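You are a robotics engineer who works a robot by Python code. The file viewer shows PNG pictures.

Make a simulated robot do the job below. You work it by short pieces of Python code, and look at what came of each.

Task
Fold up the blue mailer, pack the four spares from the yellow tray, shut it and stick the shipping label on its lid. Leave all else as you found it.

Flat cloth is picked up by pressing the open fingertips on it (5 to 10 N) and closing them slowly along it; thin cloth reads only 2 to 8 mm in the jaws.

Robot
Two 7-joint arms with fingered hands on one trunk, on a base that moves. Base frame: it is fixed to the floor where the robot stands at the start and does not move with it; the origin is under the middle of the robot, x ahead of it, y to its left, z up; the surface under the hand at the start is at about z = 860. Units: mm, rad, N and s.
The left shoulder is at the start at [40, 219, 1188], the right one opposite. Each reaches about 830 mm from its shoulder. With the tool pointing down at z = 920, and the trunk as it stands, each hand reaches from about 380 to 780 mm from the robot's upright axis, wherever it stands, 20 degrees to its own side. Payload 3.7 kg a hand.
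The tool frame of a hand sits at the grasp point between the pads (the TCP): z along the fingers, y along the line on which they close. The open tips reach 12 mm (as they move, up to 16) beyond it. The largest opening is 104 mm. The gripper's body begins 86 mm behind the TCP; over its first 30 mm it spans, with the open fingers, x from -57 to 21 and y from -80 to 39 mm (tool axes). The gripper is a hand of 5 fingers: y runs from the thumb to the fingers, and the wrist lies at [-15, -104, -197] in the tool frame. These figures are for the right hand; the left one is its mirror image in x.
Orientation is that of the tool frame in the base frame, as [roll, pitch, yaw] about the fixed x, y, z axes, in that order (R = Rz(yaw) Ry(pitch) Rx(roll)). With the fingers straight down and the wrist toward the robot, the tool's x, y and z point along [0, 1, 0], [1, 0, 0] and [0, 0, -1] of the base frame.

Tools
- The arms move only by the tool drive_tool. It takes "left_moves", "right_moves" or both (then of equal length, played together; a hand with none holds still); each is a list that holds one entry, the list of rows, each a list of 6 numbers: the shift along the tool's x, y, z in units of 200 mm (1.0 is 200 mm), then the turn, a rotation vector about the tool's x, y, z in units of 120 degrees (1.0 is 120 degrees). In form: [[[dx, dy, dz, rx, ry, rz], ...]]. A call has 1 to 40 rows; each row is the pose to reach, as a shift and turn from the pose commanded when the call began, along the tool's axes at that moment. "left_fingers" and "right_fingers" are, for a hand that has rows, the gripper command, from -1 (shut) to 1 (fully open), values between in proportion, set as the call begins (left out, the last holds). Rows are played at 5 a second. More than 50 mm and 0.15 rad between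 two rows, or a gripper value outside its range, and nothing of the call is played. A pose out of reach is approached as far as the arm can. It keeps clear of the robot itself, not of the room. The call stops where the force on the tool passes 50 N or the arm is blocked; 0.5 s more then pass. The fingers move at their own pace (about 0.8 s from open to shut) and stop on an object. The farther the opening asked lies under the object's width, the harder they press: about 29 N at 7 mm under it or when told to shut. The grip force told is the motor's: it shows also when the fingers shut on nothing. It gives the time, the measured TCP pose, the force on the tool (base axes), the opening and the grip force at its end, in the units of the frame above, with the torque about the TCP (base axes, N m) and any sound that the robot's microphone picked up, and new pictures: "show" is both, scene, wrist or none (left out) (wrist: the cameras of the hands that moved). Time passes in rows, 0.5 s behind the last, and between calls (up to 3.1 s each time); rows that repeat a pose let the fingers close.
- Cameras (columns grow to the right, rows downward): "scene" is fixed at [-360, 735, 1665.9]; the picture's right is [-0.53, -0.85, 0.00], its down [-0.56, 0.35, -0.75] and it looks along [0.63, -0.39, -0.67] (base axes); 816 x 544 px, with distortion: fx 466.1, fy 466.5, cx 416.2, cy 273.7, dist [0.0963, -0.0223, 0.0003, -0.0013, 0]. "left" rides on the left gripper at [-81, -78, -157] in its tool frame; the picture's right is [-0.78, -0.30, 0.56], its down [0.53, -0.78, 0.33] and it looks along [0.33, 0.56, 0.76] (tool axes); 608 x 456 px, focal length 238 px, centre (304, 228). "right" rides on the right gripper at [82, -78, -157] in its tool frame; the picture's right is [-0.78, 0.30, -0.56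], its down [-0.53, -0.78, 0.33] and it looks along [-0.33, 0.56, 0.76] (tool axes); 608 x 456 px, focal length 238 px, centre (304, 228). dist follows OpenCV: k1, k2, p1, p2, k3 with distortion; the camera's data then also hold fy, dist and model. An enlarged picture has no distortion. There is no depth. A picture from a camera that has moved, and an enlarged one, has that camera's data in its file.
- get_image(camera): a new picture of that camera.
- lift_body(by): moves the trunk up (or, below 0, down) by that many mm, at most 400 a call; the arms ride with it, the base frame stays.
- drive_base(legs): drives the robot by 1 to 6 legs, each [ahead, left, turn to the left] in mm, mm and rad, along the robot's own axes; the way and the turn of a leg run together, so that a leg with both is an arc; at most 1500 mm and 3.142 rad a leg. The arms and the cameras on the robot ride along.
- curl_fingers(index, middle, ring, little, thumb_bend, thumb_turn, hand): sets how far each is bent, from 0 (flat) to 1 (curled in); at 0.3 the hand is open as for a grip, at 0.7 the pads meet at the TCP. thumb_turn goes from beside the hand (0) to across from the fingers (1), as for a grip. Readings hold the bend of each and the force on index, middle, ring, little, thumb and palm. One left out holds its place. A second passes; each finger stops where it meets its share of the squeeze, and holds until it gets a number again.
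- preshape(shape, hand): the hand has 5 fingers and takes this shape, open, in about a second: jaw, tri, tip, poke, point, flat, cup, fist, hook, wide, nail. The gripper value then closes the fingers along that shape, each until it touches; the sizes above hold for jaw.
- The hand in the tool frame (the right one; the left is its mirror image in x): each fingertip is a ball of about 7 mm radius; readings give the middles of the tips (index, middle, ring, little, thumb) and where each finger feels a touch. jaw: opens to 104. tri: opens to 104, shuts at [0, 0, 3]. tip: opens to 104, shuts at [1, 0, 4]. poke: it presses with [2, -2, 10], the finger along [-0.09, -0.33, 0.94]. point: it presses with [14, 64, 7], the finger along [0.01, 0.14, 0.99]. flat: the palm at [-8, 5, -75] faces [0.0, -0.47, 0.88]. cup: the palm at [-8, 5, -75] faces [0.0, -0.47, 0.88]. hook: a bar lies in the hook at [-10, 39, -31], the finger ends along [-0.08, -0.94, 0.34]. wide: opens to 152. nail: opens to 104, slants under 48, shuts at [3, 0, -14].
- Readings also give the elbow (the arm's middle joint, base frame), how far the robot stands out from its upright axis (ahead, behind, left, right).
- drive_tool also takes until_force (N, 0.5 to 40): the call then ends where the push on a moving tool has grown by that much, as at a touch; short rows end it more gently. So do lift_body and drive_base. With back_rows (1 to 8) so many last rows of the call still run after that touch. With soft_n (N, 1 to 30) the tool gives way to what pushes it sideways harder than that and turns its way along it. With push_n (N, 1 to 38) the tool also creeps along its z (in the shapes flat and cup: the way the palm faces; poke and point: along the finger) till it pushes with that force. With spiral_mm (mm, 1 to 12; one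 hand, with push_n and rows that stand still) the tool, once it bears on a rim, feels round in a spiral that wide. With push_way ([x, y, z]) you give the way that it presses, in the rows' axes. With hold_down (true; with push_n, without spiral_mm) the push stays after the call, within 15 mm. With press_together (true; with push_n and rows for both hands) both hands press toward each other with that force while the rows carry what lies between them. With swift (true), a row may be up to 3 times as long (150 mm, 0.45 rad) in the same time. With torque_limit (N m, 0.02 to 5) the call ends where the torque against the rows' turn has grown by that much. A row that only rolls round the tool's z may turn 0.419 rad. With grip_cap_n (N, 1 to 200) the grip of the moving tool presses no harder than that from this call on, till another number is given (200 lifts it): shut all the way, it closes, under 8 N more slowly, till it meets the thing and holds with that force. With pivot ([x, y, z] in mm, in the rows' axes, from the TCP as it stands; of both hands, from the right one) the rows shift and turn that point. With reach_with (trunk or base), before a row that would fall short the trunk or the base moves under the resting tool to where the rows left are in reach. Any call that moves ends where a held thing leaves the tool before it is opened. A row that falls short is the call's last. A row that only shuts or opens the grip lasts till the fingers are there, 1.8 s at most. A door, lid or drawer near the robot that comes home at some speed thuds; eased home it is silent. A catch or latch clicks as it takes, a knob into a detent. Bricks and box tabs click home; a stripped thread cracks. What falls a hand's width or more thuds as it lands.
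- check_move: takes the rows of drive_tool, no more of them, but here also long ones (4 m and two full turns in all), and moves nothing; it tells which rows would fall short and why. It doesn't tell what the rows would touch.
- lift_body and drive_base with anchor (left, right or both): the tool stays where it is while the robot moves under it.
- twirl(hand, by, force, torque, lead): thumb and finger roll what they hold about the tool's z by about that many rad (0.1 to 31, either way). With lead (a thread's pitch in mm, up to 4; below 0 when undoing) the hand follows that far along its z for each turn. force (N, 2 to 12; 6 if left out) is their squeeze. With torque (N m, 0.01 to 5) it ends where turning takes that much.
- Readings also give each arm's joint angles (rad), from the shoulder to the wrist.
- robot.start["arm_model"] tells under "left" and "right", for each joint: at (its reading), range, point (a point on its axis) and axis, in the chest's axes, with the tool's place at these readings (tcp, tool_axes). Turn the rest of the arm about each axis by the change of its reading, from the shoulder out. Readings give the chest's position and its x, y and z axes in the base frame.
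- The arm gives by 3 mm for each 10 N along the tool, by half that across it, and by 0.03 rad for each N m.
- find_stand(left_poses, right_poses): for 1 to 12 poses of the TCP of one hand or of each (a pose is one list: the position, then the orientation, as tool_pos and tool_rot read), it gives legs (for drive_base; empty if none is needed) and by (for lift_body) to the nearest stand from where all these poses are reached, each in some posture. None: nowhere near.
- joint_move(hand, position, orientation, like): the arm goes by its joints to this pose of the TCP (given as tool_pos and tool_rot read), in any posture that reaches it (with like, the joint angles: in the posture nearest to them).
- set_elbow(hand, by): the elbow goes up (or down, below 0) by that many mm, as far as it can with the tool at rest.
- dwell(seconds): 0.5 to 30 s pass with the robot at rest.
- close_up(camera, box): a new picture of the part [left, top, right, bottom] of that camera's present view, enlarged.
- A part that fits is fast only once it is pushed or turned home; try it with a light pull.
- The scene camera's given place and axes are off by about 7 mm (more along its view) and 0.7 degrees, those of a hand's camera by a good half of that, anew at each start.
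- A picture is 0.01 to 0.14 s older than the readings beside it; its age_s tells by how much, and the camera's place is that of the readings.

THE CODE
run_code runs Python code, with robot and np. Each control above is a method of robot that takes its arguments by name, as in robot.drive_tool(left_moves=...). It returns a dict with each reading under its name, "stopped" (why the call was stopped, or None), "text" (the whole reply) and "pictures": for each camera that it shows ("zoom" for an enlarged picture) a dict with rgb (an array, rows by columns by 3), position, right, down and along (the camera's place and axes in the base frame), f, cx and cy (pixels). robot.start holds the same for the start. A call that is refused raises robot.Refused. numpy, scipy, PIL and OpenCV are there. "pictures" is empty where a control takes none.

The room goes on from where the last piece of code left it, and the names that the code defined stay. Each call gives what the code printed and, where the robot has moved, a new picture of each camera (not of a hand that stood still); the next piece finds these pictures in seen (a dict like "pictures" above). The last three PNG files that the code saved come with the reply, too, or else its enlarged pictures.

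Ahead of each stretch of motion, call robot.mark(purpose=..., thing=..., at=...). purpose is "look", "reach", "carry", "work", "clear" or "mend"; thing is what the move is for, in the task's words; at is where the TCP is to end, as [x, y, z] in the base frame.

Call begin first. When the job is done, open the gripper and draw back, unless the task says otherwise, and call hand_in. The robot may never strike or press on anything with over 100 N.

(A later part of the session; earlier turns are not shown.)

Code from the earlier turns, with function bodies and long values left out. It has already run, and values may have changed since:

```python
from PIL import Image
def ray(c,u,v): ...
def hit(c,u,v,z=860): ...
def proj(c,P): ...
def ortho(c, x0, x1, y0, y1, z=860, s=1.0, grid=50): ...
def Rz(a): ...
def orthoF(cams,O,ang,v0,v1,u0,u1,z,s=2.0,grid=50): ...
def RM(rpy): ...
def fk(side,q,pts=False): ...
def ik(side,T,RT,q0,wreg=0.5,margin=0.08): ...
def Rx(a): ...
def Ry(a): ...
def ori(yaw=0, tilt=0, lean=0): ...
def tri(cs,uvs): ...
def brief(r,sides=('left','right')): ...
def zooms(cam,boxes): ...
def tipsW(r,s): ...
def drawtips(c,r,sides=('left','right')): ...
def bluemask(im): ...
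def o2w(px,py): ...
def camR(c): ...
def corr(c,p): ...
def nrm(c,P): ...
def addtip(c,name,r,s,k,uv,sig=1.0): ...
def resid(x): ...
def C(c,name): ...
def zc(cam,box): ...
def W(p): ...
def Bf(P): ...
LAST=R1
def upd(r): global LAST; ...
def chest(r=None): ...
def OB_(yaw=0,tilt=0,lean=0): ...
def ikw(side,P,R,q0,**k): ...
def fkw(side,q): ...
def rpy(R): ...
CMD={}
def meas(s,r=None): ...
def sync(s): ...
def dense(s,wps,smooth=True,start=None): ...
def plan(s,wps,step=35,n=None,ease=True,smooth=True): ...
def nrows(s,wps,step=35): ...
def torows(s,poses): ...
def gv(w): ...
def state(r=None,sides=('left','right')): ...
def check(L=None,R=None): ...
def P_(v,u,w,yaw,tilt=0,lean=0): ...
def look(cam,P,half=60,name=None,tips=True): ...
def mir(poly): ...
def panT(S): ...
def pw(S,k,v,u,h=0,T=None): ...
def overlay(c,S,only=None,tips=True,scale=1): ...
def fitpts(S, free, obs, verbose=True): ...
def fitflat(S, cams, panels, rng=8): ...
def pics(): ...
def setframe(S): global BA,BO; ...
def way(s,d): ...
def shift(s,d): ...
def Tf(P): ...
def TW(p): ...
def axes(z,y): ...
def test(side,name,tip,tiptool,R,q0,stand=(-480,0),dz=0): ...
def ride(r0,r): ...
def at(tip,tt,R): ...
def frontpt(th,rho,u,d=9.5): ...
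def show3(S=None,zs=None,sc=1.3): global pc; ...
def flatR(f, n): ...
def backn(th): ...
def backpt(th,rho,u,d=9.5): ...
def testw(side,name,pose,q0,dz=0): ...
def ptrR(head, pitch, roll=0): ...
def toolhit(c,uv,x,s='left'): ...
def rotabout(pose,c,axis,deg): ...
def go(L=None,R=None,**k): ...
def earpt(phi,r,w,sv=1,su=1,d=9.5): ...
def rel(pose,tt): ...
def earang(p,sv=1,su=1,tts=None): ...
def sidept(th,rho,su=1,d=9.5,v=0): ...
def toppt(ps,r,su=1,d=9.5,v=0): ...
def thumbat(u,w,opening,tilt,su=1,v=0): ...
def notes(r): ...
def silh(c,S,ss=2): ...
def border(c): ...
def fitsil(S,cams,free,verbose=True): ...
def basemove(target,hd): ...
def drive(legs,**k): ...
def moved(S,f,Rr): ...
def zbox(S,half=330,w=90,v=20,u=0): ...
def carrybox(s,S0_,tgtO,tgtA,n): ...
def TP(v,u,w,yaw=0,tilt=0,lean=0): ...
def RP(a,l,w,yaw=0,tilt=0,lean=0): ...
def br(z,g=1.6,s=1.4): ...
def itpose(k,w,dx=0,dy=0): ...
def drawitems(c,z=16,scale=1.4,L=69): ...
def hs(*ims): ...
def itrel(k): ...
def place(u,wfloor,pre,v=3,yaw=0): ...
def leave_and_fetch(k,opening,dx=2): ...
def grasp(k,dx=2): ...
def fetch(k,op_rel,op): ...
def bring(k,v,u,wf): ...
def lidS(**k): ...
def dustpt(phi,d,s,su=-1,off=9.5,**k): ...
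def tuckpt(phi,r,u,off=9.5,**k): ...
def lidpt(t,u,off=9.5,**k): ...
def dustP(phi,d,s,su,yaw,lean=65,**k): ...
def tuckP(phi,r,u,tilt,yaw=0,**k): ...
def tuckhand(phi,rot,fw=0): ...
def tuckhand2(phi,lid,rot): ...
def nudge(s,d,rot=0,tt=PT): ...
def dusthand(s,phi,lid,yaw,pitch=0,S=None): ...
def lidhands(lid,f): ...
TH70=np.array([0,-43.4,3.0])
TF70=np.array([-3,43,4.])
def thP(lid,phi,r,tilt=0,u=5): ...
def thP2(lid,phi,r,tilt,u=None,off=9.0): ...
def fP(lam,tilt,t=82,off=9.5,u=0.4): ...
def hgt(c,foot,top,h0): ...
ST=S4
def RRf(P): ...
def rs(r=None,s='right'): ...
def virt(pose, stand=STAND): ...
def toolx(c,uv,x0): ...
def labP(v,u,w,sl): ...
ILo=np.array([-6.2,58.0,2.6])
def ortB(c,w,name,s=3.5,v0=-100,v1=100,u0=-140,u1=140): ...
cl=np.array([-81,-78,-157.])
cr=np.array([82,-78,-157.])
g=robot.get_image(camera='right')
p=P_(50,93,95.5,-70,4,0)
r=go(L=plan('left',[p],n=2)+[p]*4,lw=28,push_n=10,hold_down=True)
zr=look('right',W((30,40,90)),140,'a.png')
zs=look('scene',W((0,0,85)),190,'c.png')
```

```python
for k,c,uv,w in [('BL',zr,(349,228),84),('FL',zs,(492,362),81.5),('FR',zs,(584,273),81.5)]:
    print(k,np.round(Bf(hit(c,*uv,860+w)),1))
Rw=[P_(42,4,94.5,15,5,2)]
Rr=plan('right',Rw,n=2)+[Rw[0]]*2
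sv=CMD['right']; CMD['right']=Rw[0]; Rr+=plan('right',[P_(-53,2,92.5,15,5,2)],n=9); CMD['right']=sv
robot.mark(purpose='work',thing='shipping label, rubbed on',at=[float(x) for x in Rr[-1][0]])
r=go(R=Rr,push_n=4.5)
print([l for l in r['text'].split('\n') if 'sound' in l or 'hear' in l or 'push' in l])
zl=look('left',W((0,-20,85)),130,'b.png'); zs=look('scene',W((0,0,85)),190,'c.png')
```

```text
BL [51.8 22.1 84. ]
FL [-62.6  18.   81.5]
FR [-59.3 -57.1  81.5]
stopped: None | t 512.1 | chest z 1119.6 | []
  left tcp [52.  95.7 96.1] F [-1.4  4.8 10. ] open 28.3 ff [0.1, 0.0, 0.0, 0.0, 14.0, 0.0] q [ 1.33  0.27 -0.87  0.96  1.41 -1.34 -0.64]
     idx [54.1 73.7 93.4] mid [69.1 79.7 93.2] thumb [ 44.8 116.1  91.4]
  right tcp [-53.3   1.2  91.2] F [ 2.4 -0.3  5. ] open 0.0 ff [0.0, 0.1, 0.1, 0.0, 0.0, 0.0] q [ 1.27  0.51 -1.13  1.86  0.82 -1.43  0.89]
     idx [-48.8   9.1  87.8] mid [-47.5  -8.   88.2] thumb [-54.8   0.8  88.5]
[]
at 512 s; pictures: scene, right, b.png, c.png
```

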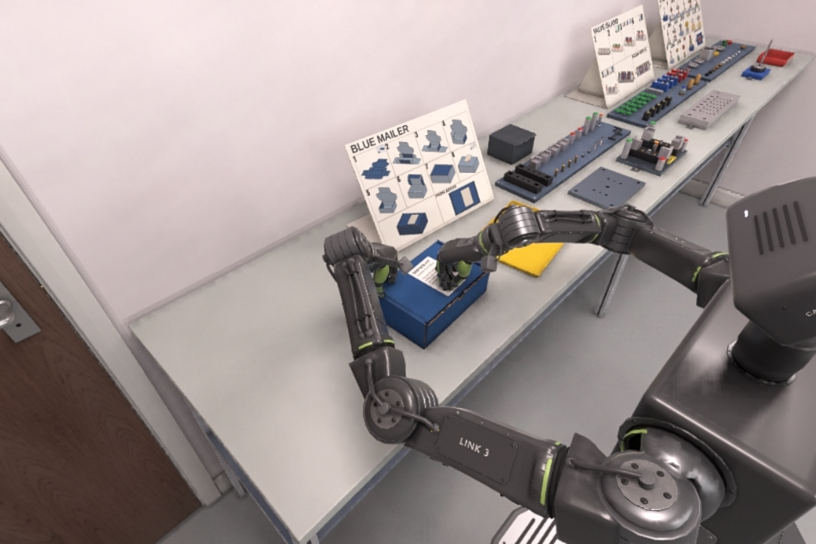

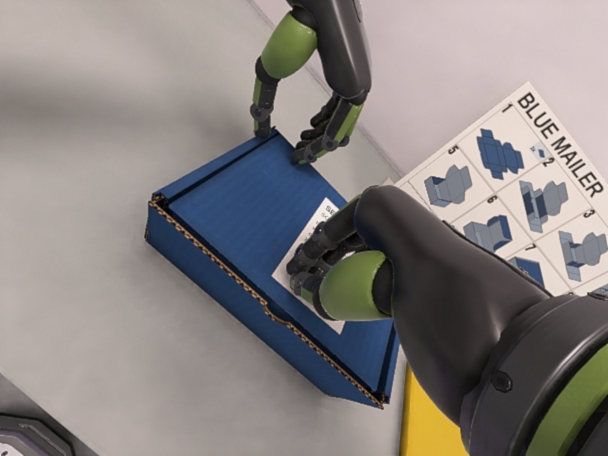

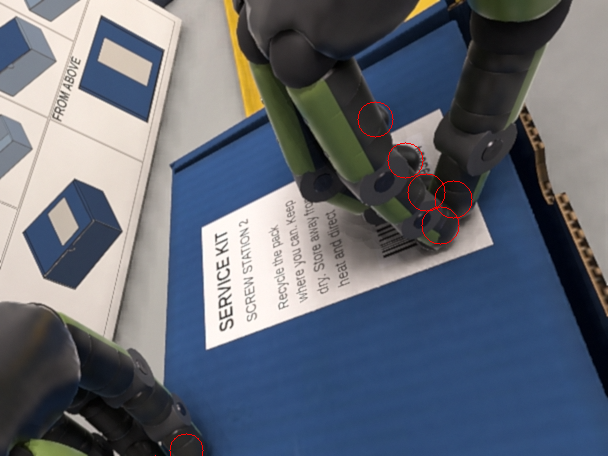

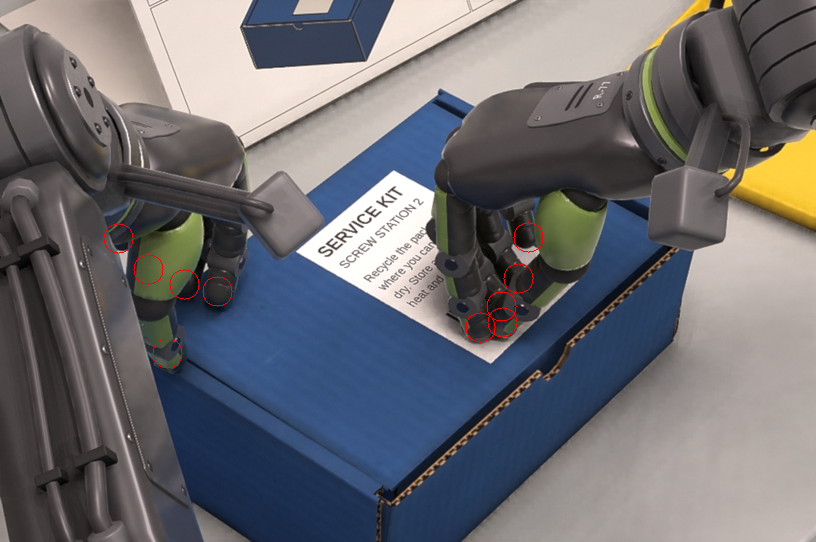

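```python
print(LAST.get('right_touch'),LAST['right_ft_torque'])
w0=Bf(CMD['right'][0])[2]; print(Bf(CMD['right'][0]))
def seg(a,b,n): return [P_(*(np.array(a)+(np.array(b)-np.array(a))*(i+1)/n),15,5,2) for i in range(n)]
A=tuple(Bf(CMD['right'][0])); pts=[(-54,-19,w0),(43,-16,w0+2.2),(44,-37,w0+2.2),(-53,-41,w0)]
Rr=seg(A,pts[0],3)+seg(pts[0],pts[1],9)+seg(pts[1],pts[2],3)+seg(pts[2],pts[3],9)
robot.mark(purpose='work',thing='shipping label, rubbed on',at=[float(x) for x in Rr[-1][0]])
r=go(R=Rr,push_n=6)
print(r.get('right_touch'),[l for l in r['text'].split('\n') if 'sound' in l or 'hear' in l or 'push' in l])
zl=look('left',W((0,-20,85)),130,'b.png'); zs=look('scene',W((0,0,85)),190,'c.png')
```

```text
None [0.0, -0.02, -0.01]
[-53.63894728   1.31888037  89.73378587]
stopped: None | t 517.4 | chest z 1119.6 | []
  left tcp [52.  95.2 96.3] F [0.  3.9 9.6] open 27.8 ff [0.0, 0.1, 0.1, 0.0, 13.7, 0.0] q [ 1.33  0.27 -0.87  0.96  1.41 -1.34 -0.64]
     idx [54.2 73.1 93.6] mid [69.1 79.2 93.4] thumb [ 44.9 115.6  91.6]
  right tcp [-50.3 -41.7  92.5] F [3.  0.1 7. ] open 0.0 ff [0.0, 5.1, 0.0, 0.0, 0.0, 0.0] q [ 1.22  0.62 -1.06  1.88  0.86 -1.4   0.8 ]
     idx [-45.8 -33.8  89.1] mid [-44.4 -50.9  89.4] thumb [-51.8 -42.1  89.8]
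[None, [-11.1, 0.2, 8.5], None, None, None] []
at 517 s; pictures: scene, right, b.png, c.png
```

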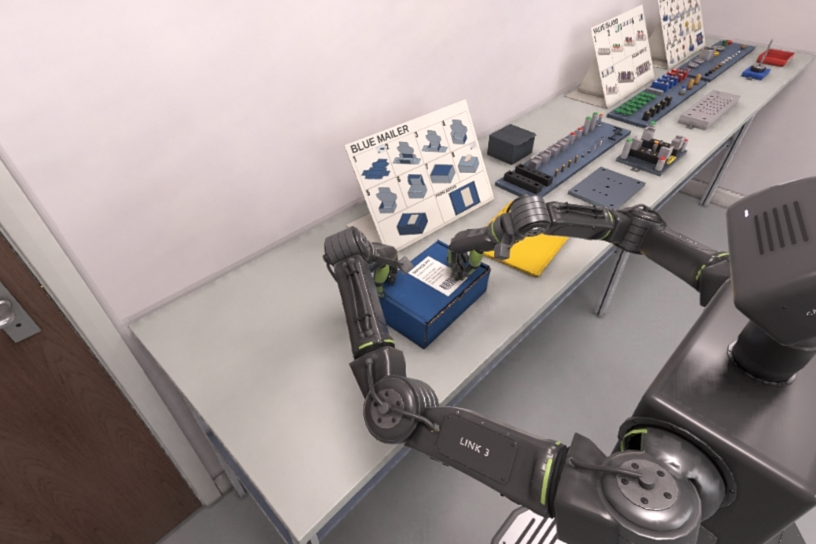

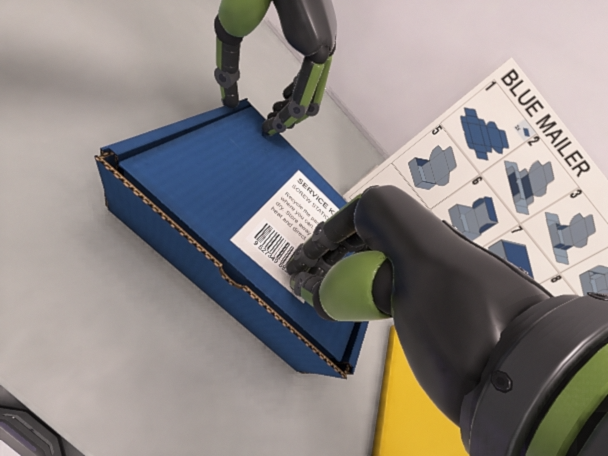

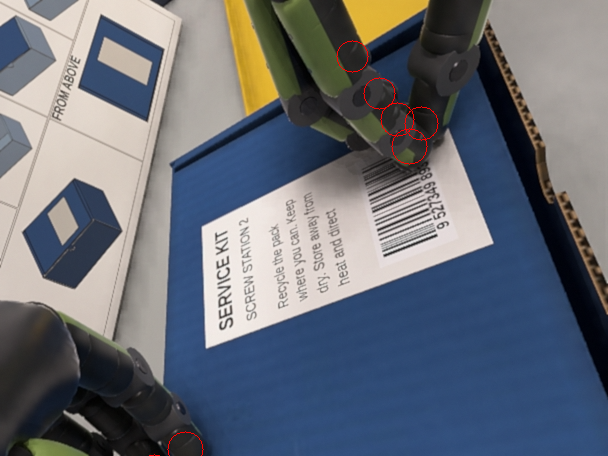

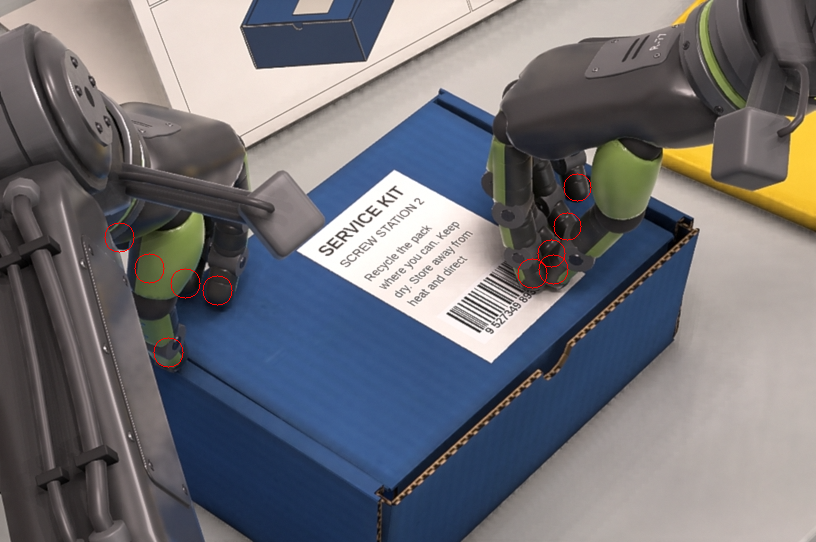

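```python
A=tuple(Bf(CMD['right'][0])); w0=A[2]-0.8; print(A)
pts=[(-57,-24,w0),(43,-17,w0+2.2)]
Rr=seg(A,pts[0],3)+seg(pts[0],pts[0],1)+seg(pts[0],pts[1],11)+seg(pts[1],pts[1],1)
robot.mark(purpose='work',thing='shipping label, rubbed on',at=[float(x) for x in Rr[-1][0]])
r=go(R=Rr,push_n=11)
print(r.get('right_touch'),[l for l in r['text'].split('\n') if 'sound' in l or 'hear' in l or 'push' in l])
zl=look('left',W((0,-20,85)),130,'b.png'); zs=look('scene',W((0,0,85)),190,'c.png')
```

```text
(np.float64(-50.64932895482822), np.float64(-41.64461620324265), np.float64(90.44802801570813))
stopped: None | t 521.1 | chest z 1120.3 | []
  left tcp [52.  95.2 95.9] F [0.1 3.6 8.5] open 29.6 ff [0.1, 0.1, 0.1, 0.0, 13.7, 0.1] q [ 1.33  0.27 -0.87  0.96  1.41 -1.34 -0.64]
     idx [54.2 73.1 93.2] mid [69.1 79.1 93.1] thumb [ 44.9 115.6  91.1]
  right tcp [ 40.  -16.4  94.2] F [-4.5 -0.9 10.1] open 0.0 ff [0.0, 0.1, 0.0, 0.0, 18.0, 0.0] q [ 1.3   0.38 -1.06  1.41  0.88 -1.29  0.59]
     idx [43.5 -8.5 90.6] mid [ 44.2 -27.   91.1] thumb [ 37.8 -17.5  92.1]
[None, None, None, None, [2.2, -3.0, 6.3]] []
at 521 s; pictures: scene, right, b.png, c.png
```

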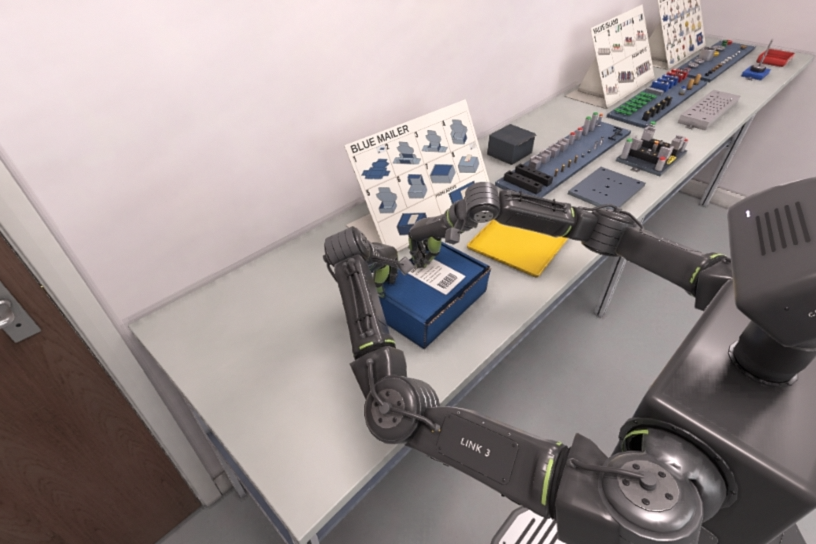

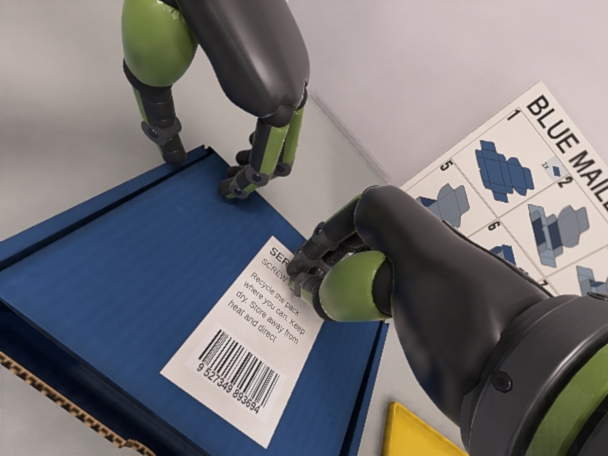

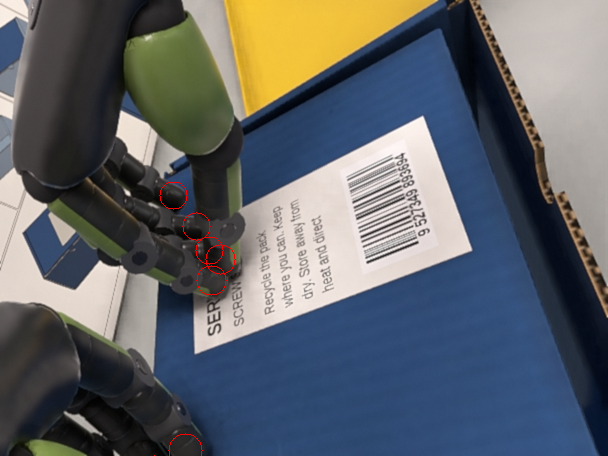

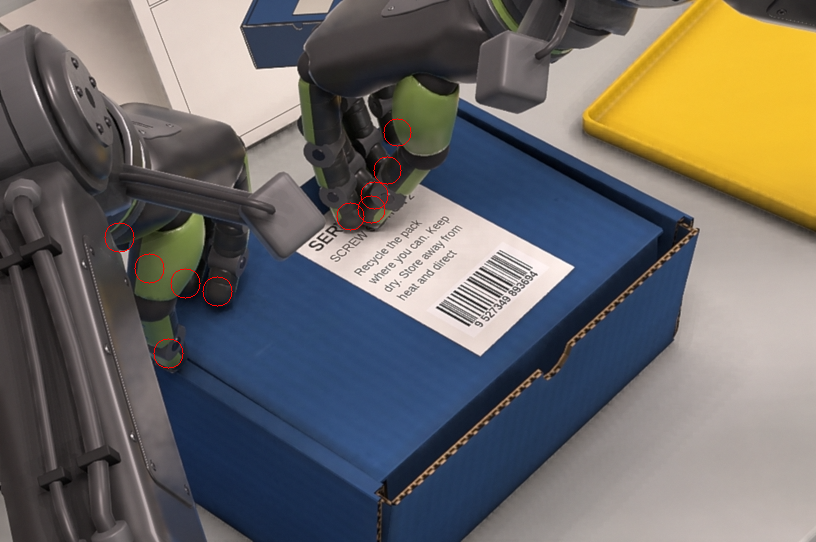

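```python
A=tuple(Bf(CMD['right'][0])); print(A)
Rr=seg(A,(-40,-14,A[2]-2),10)
robot.mark(purpose='mend',thing='blue mailer lid',at=[float(x) for x in Rr[-1][0]])
r=go(R=Rr,push_n=10)
print(r.get('right_touch'),[l for l in r['text'].split('\n') if 'sound' in l or 'hear' in l or 'push' in l])
zl=look('left',W((0,-20,85)),130,'b.png'); zs=look('scene',W((0,0,85)),190,'c.png')
```

```text
(np.float64(40.779538156972684), np.float64(-16.21655396363898), np.float64(91.13070365646797))
stopped: None | t 523.6 | chest z 1120.5 | []
  left tcp [52.1 95.2 96.5] F [-0.3  3.2 11.4] open 27.0 ff [0.0, 0.1, 0.0, 0.0, 15.0, 0.0] q [ 1.33  0.27 -0.87  0.96  1.41 -1.34 -0.64]
     idx [54.3 73.1 93.8] mid [69.2 79.1 93.7] thumb [ 45.  115.6  91.7]
  right tcp [-36.  -14.9  90.9] F [ 4.2  0.9 11.5] open 0.0 ff [13.7, 0.1, 0.0, 0.1, 0.0, 0.0] q [ 1.22  0.51 -1.06  1.81  0.8  -1.42  0.8 ]
     idx [-31.1  -7.4  86.2] mid [-30.  -25.1  88.3] thumb [-36.6 -16.3  88.7]
[[4.2, 5.6, 8.9], None, None, None, None] []
at 524 s; pictures: scene, right, b.png, c.png
```

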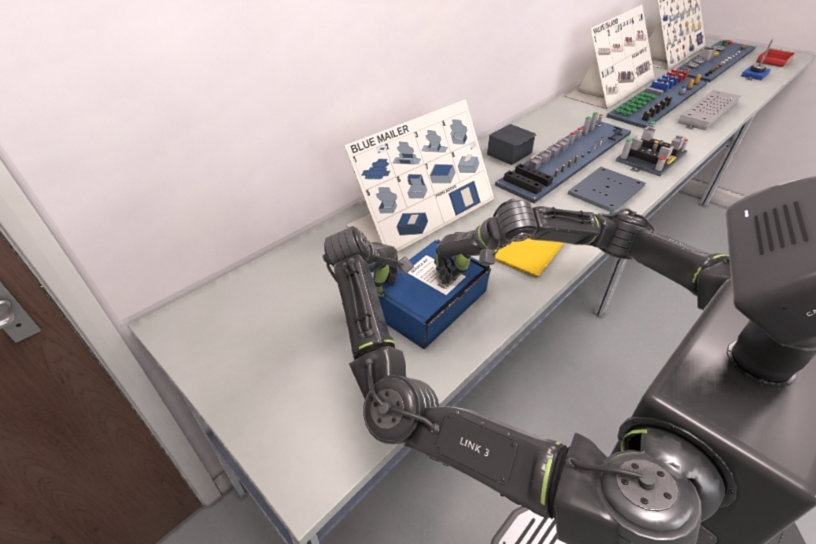

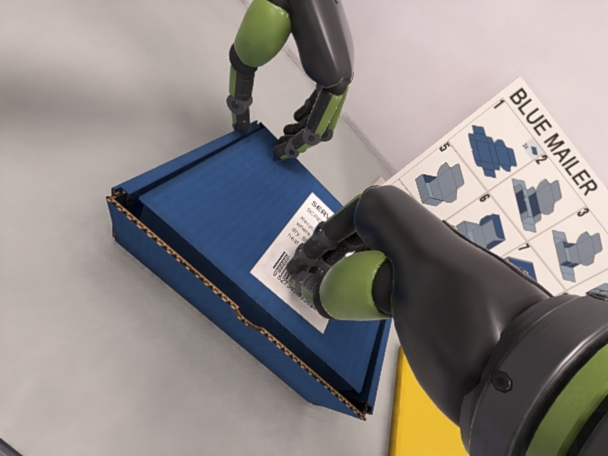

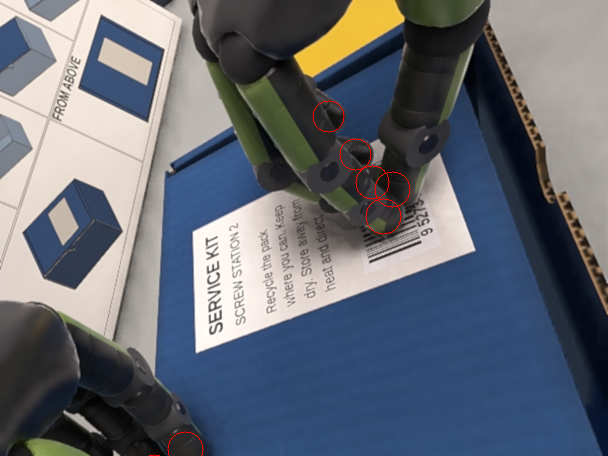

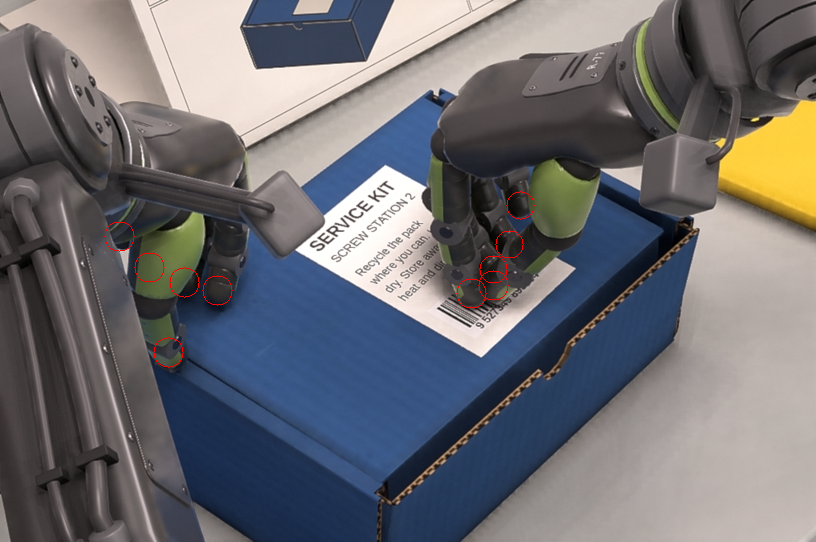

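```python
sync('left'); sync('right')
zs=zbox(ST,half=190,w=60,v=0); pc=pics()
S6=fitsil(dict(ST,back=85,lid=96,tuck=80),[zs,pc['left'],pc['right']],['x','y','a','front','back'])
print(Bf([S6['x'],S6['y'],860]))
La=[shift('left',(2,1,16))]; Ra=[shift('right',(-3,2,17))]
sv=dict(CMD); Lr1=plan('left',La,n=2); Rr1=plan('right',Ra,n=2); CMD['left']=La[0]; CMD['right']=Ra[0]
Lb=[P_(80,94,110,-68,7),P_(95,93,85,-68,8),P_(95,93,41,-68,8)]
def thR(v,u,w,yaw=0,tilt=22): return at((v,u,w),TH70,OB_(yaw,tilt,0))
Rb=[thR(-88,15,108,8,14),thR(-100,40,92,2,20),thR(-99,45,66)]
Lr2=plan('left',Lb,n=9); Rr2=plan('right',Rb,n=9); CMD.update(sv)
t=check(Lr1+Lr2+[P_(72,93,41,-68,8)],Rr1+Rr2+[thR(-81,45,66)])
for a,b in zip(Lr2,Rr2): print(np.round(rel(a,ILo)),np.round(rel(a,(0,-58.8,.8))),np.round(rel(b,TH70)),np.round(rel(b,TF70)),int(np.linalg.norm(rel(a,cl)-rel(b,cr))))
Image.fromarray(overlay(zs,S6,only=['front','lid','back','outL','outR'],tips=False)).save('a.png')
```

```text
fit {'x': 281.1, 'y': 283.7, 'a': 17.7, 'front': 85.6, 'back': 87.4} n 866 inliers 0.36
[ 0.18714515 -2.6250799   0.        ]
every row is in reach
left fingertips at the last pose, as now bent (base frame): [[331.0, 373.0, 897.0], [344.0, 384.0, 897.0], [357.0, 395.0, 900.0], [369.0, 404.0, 913.0], [308.0, 410.0, 891.0]]
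right fingertips at the last pose, as now bent (base frame): [[230.0, 324.0, 939.0], [231.0, 306.0, 940.0], [235.0, 290.0, 943.0], [238.0, 275.0, 955.0], [225.0, 315.0, 939.0]]
[ 78.  39. 112.] [ 43. 150. 104.] [-82. -16. 102.] [  3.   1. 111.] 150
[ 89.  38. 114.] [ 53. 149. 103.] [-83.  -7. 106.] [  1.   8. 118.] 153
[ 99.  38. 114.] [ 61. 148. 101.] [-85.   3. 108.] [ -1.  15. 124.] 158
[107.  37. 103.] [ 70. 147.  90.] [-87.  13. 108.] [ -4.  22. 128.] 165
[111.  37.  90.] [ 73. 147.  75.] [-92.  24. 105.] [ -9.  30. 128.] 171
[111.  37.  77.] [ 73. 147.  63.] [-98.  33. 100.] [-15.  36. 125.] 176
[111.  37.  66.] [ 73. 147.  51.] [-100.   40.   92.] [-18.  40. 121.] 178
[111.  37.  55.] [ 73. 147.  41.] [-99.  43.  80.] [-19.  41. 110.] 177
[111.  37.  46.] [ 73. 147.  32.] [-99.  45.  66.] [-19.  42.  97.] 176
at 524 s; pictures: scene, a.png
```

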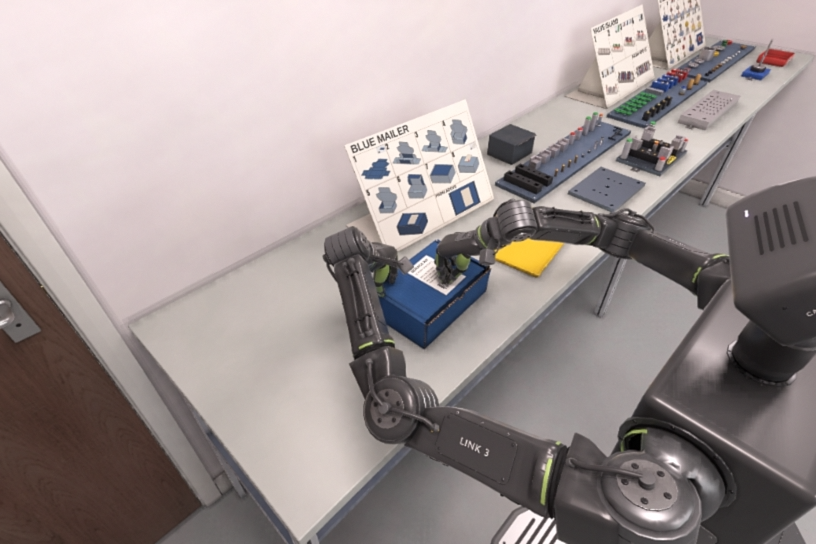

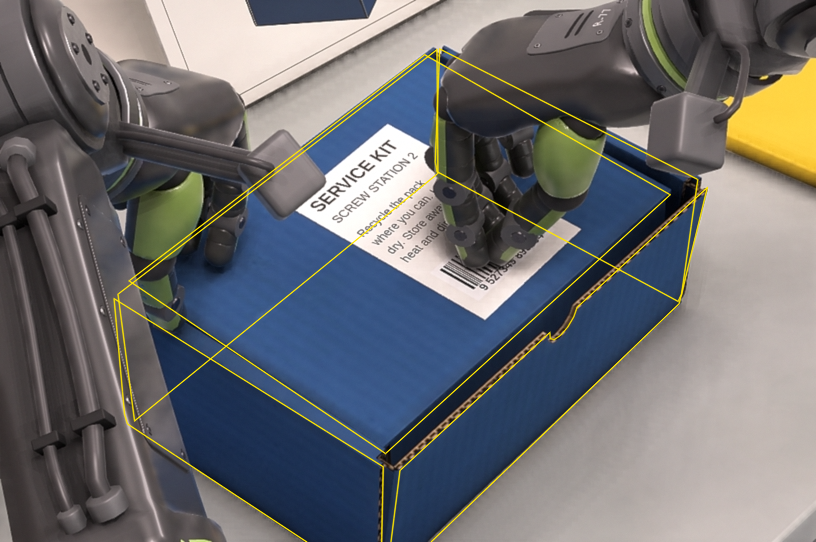

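```python
robot.mark(purpose='mend',thing='blue mailer walls',at=[float(x) for x in Rb[-1][0]])
r=go(L=Lr1,R=Rr1,quiet=True)
r=go(L=plan('left',Lb,n=9),R=plan('right',Rb,n=9),lw=104,rw=70)
zl=look('left',W((20,60,75)),130,'b.png'); zs=look('scene',W((0,0,70)),190,'c.png'); zr=look('right',W((-30,40,75)),150,'a.png')
```

```text
stopped: None | t 527.1 | chest z 1120.1 | []
  left tcp [94.4 94.6 40.3] F [0.4 0.4 0.2] open 102.9 ff [0.0, 0.0, 0.0, 0.0, 0.0, 0.0] q [ 1.3   0.16 -0.81  0.64  1.42 -1.21 -0.89]
     idx [109.1  40.2  44.7] mid [126.8  44.8  44.1] thumb [ 72.5 149.4  30.5]
  right tcp [-59.5  46.8  85.8] F [-0.3 -1.1 -0.2] open 70.4 ff [0.0, 0.1, 0.1, 0.1, 0.0, 0.0] q [ 1.18  0.33 -1.26  1.99  0.26 -1.66  1.28]
     idx [-18.8  53.   97.5] mid [-19.1  35.7  97.4] thumb [-98.4  47.5  66.8]
at 527 s; pictures: scene, right, left, b.png, c.png, a.png
```

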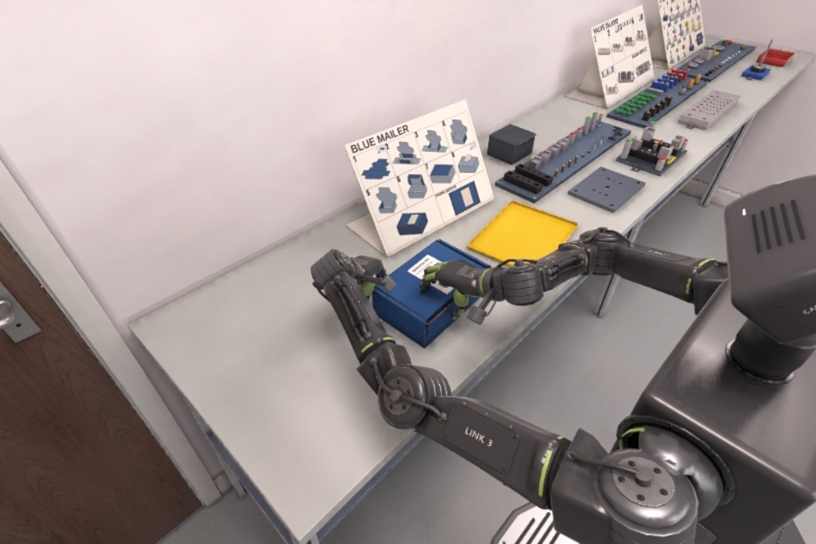

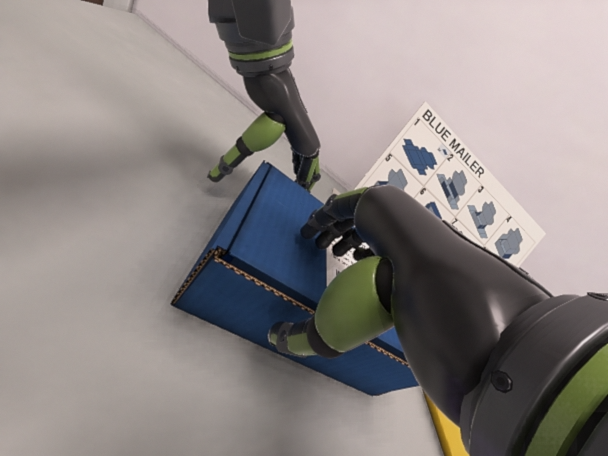

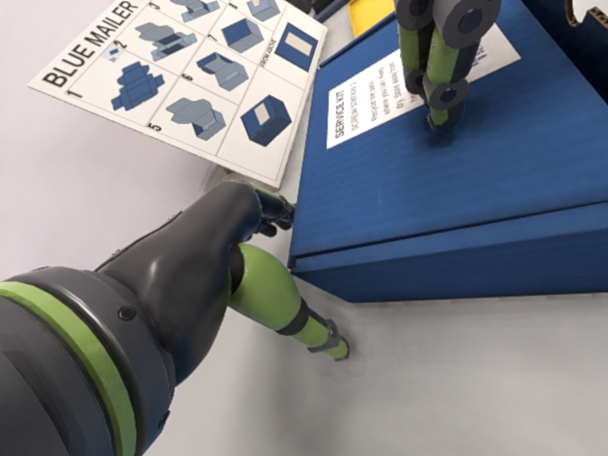

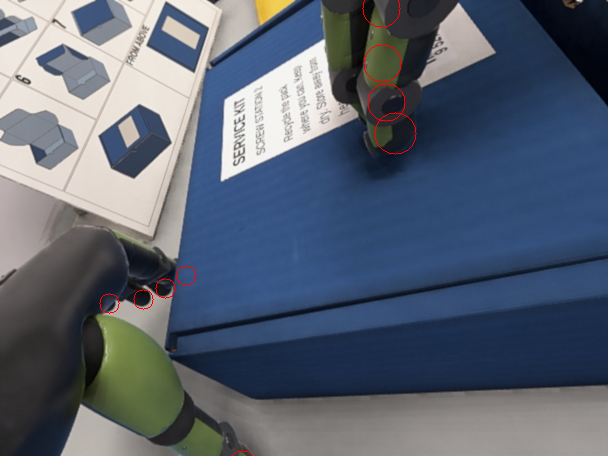

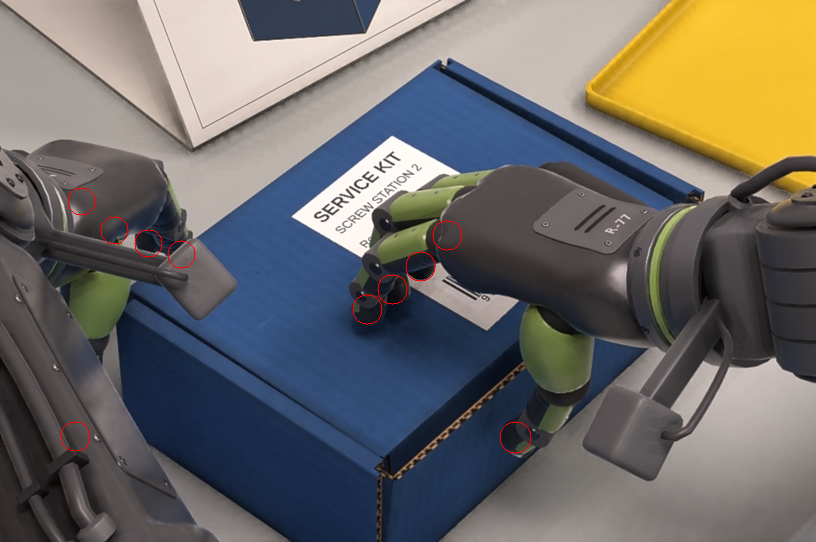

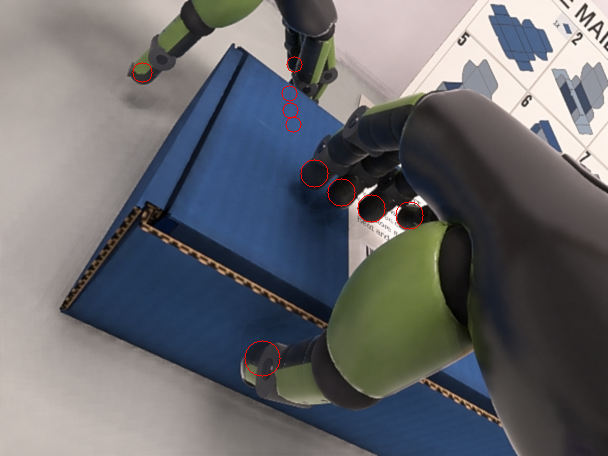

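```python
Lr=plan('left',[P_(70,92,41,-68,8)],n=8); Rr=plan('right',[thR(-81,45,66)],n=8)
r=go(L=Lr,R=Rr,until_force=10)
print(r.get('left_touch'),r.get('right_touch'),[l for l in r['text'].split('\n') if 'sound' in l or 'hear' in l])
zl=look('left',W((20,60,75)),130,'b.png'); zs=look('scene',W((0,0,70)),190,'c.png'); zr=look('right',W((-30,40,75)),150,'a.png')
```

```text
stopped: None | t 529.4 | chest z 1120.1 | []
  left tcp [72.  93.7 40. ] F [ 8.2 -0.1  0.8] open 104.1 ff [7.3, 0.0, 0.0, 0.0, 0.0, 0.0] q [ 1.22  0.25 -0.82  0.89  1.39 -1.21 -0.74]
     idx [89.8 36.3 46.9] mid [104.9  44.2  44.3] thumb [ 49.8 147.7  29.4]
  right tcp [-42.9  45.6  84.8] F [-6.7 -0.3  1.3] open 71.7 ff [0.0, 0.0, 0.0, 0.0, 6.9, 0.1] q [ 1.19  0.32 -1.25  1.92  0.27 -1.62  1.25]
     idx [-2.1 52.  96.2] mid [-2.3 34.7 96.1] thumb [-86.4  45.2  64.6]
[[-13.2, 42.4, -35.6], None, None, None, None] [None, None, None, None, [0.3, -41.9, 4.0]] []
at 529 s; pictures: scene, right, left, b.png, c.png, a.png
```

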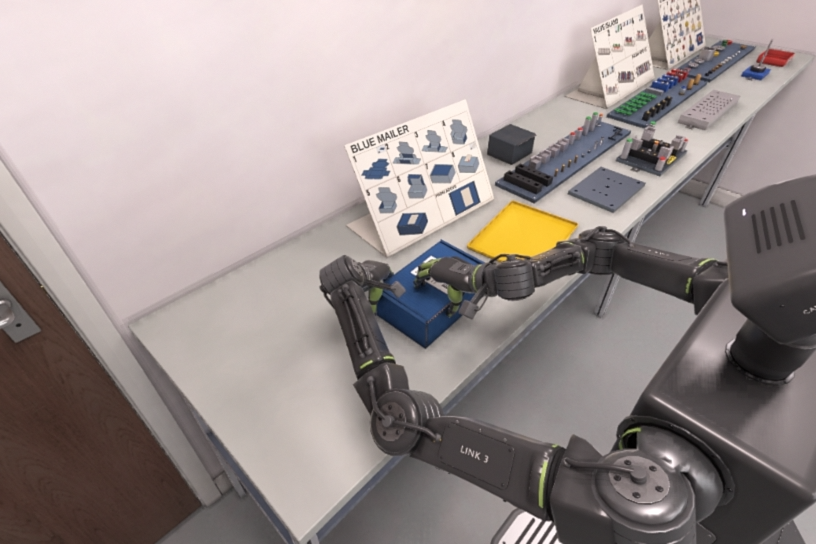

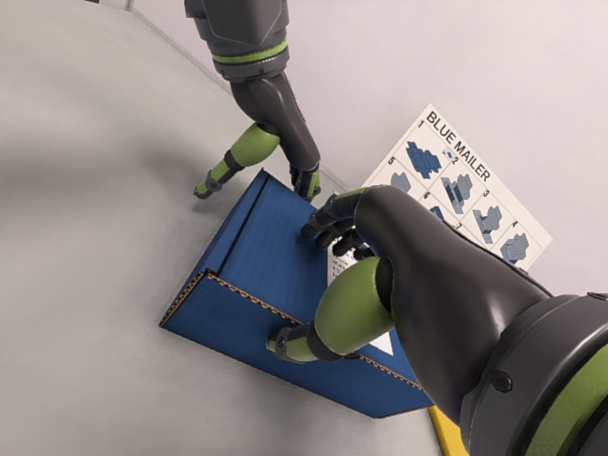

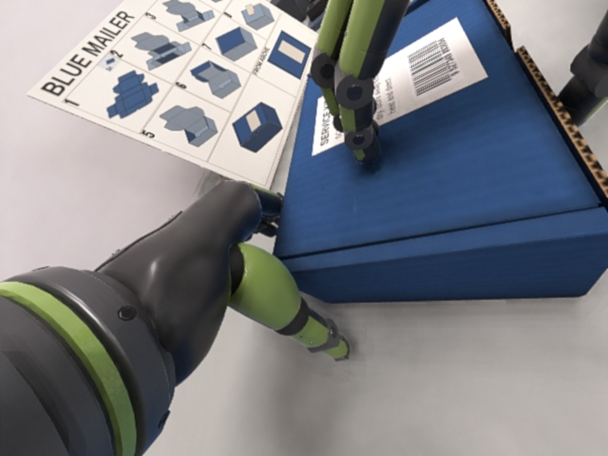

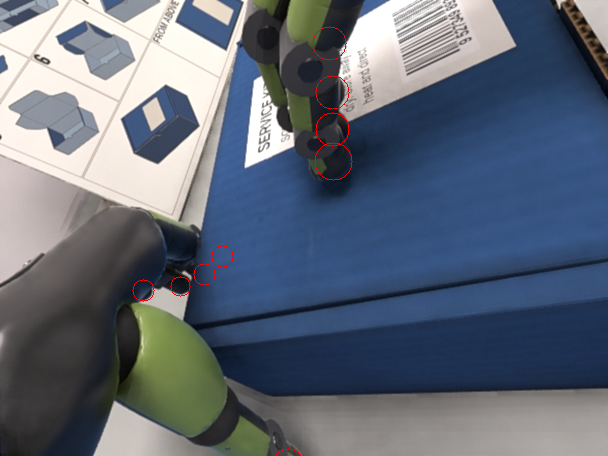

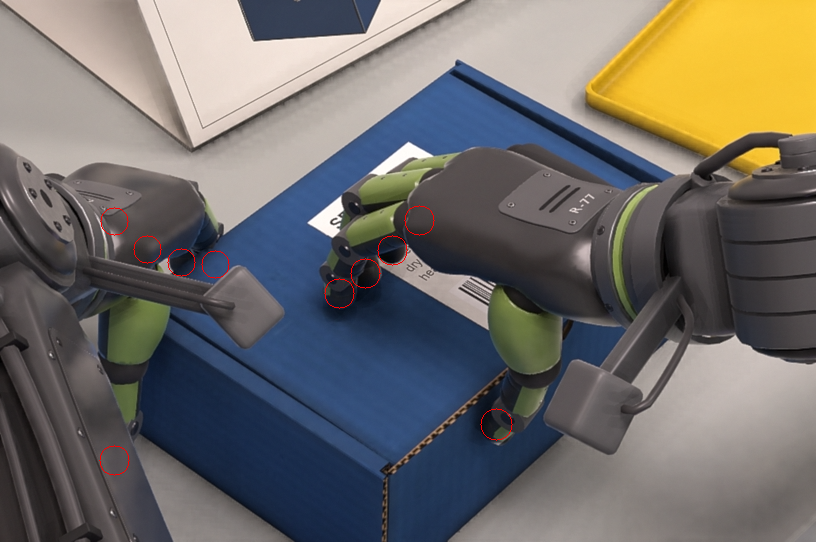

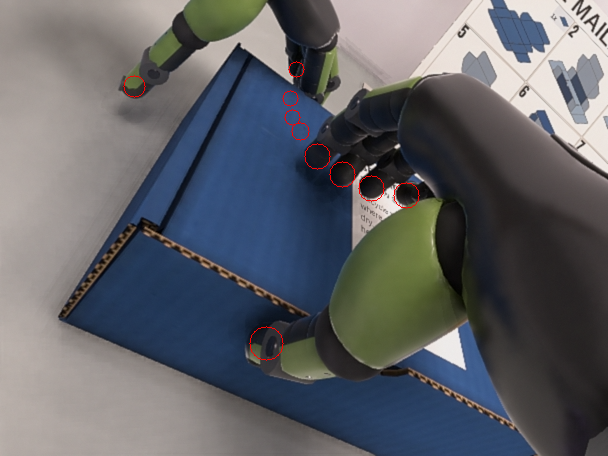

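```python
Lr=plan('left',[P_(88,93,43,-68,8)],n=5); Rr=plan('right',[thR(-100,45,68)],n=5)
robot.mark(purpose='clear',thing='blue mailer',at=[float(x) for x in Rr[-1][0]])
r=go(L=Lr,R=Rr)
zl=look('left',W((-20,40,75)),150,'b.png'); zs=look('scene',W((0,0,70)),190,'c.png'); zr=look('right',W((-30,40,75)),150,'a.png')
```

```text
stopped: None | t 530.9 | chest z 1120.1 | []
  left tcp [88.1 93.2 43.6] F [-0.4 -0.6 -0.1] open 104.0 ff [0.1, 0.0, 0.1, 0.1, 0.0, 0.0] q [ 1.27  0.19 -0.8   0.73  1.41 -1.21 -0.84]
     idx [104.1  38.2  49.8] mid [120.4  43.3  48.1] thumb [ 66.4 147.7  33.2]
  right tcp [-61.7  46.4  87.1] F [-0.4  0.5  0.7] open 68.8 ff [0.0, 0.0, 0.0, 0.0, 0.1, 0.0] q [ 1.18  0.33 -1.25  1.99  0.26 -1.67  1.27]
     idx [-20.9  52.6  98.8] mid [-21.2  35.3  98.7] thumb [-99.4  46.4  67.8]
at 531 s; pictures: scene, right, left, b.png, c.png, a.png
```

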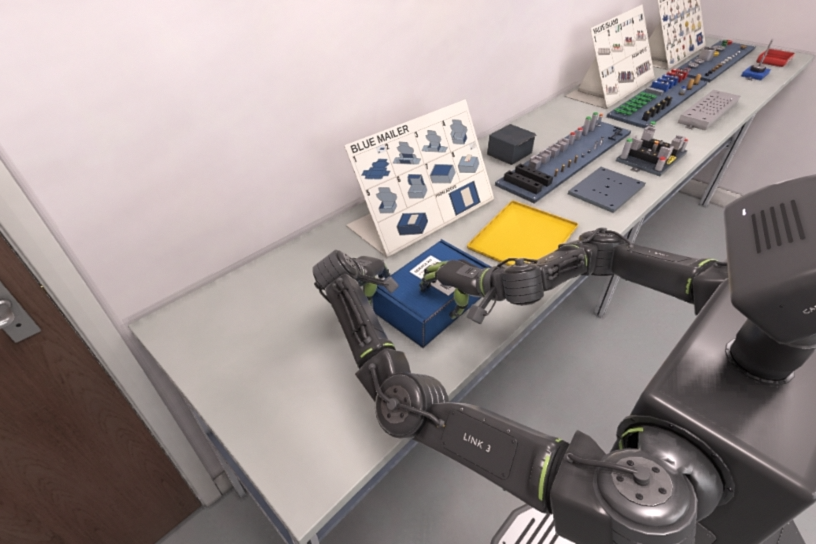

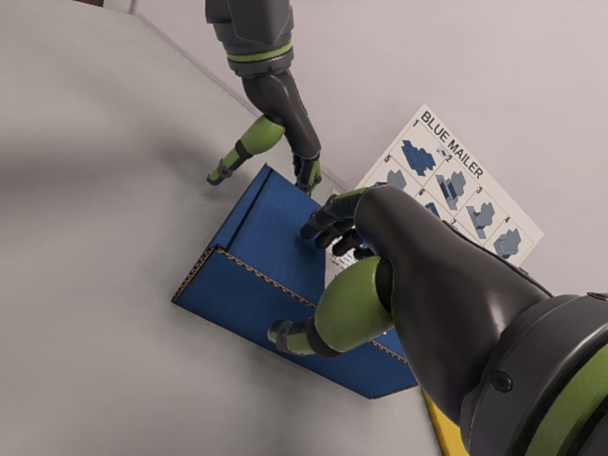

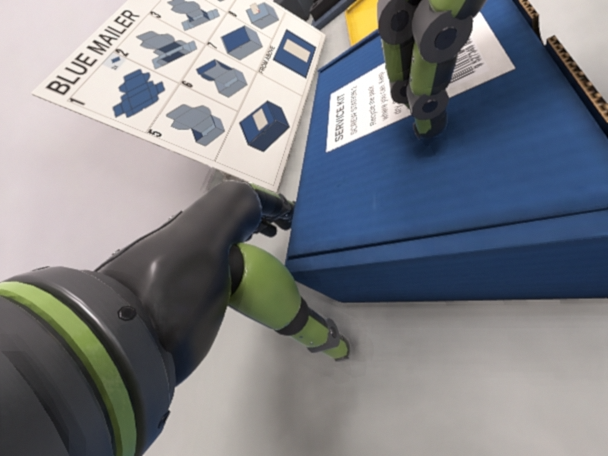

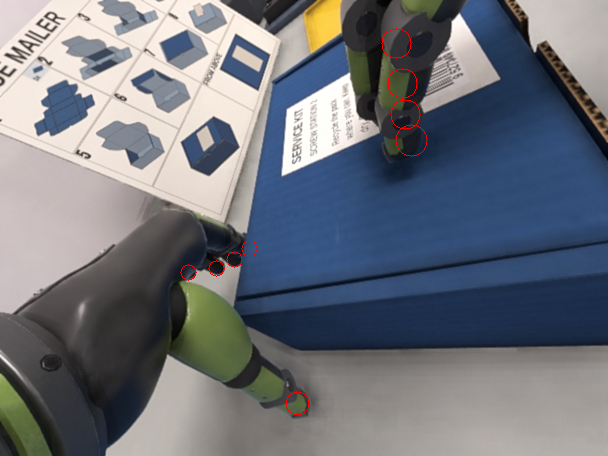

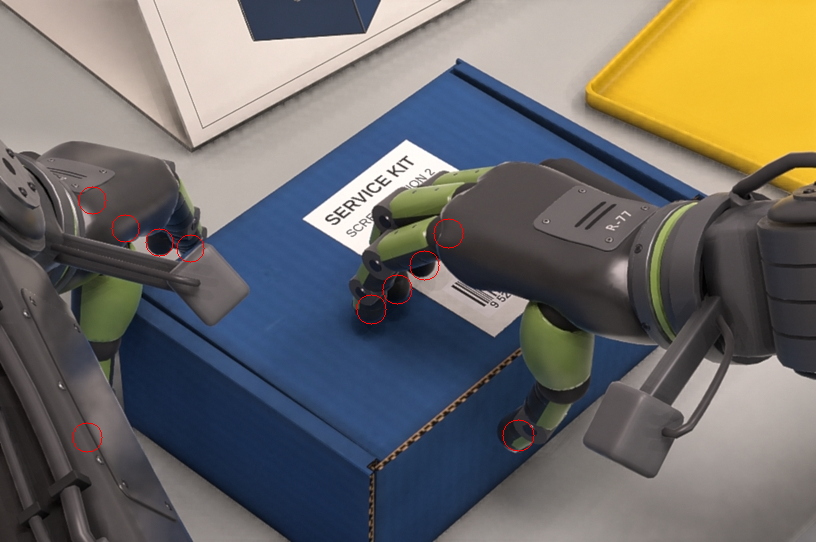

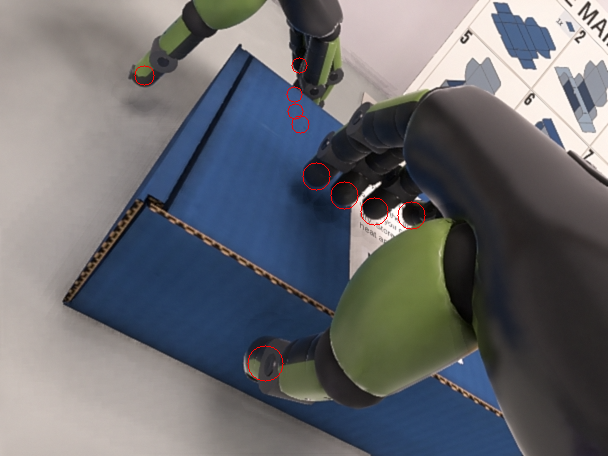

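```python
Lw=[shift('left',(3,3,45)),shift('left',(2,10,100)),P_(-10,230,220,-45,10)]
Rw=[shift('right',(-6,0,45)),P_(-110,-150,215,0,15)]
Lr=plan('left',Lw,n=11); Rr=plan('right',Rw,n=11)
t=check(Lr,Rr)
if 'every row' in t:
    robot.mark(purpose='clear',thing='blue mailer',at=[float(x) for x in Rw[-1][0]])
    r=go(L=Lr,R=Rr,lw=104,rw=104)
    zl=look('left',W((0,0,70)),170,'b.png',tips=False); zs=look('scene',W((0,0,50)),200,'c.png',tips=False); zr=look('right',W((0,0,70)),170,'a.png',tips=False)
```

```text
every row is in reach
left fingertips at the last pose, as now bent (base frame): [[251.0, 472.0, 1086.0], [260.0, 487.0, 1086.0], [267.0, 502.0, 1089.0], [269.0, 518.0, 1108.0], [151.0, 532.0, 1067.0]]
right fingertips at the last pose, as now bent (base frame): [[257.0, 129.0, 1082.0], [262.0, 113.0, 1082.0], [266.0, 97.0, 1086.0], [268.0, 83.0, 1098.0], [181.0, 100.0, 1062.0]]
stopped: None | t 534.4 | chest z 1121.4 | []
  left tcp [ -9.2 230.6 217.7] F [-0.8 -0.4 -0.3] open 104.0 ff [0.1, 0.0, 0.0, 0.0, 0.1, 0.1] q [ 1.32  0.75 -0.72  1.6   1.39 -1.42 -0.03]
     idx [ 26.9 186.3 225.6] mid [ 39.9 197.3 224. ] thumb [-50.1 272.1 205.6]
  right tcp [-111.  -147.8  215.6] F [-0.3  0.4  0.2] open 97.8 ff [0.0, 0.0, 0.1, 0.0, 0.0, 0.0] q [ 1.28  0.84 -0.74  2.21  0.91 -1.75  0.94]
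     idx [ -55.1 -141.7  227.1] mid [ -52.8 -159.1  227.5] thumb [-168.5 -147.8  199.2]
at 535 s; pictures: scene, right, left, b.png, c.png, a.png
```

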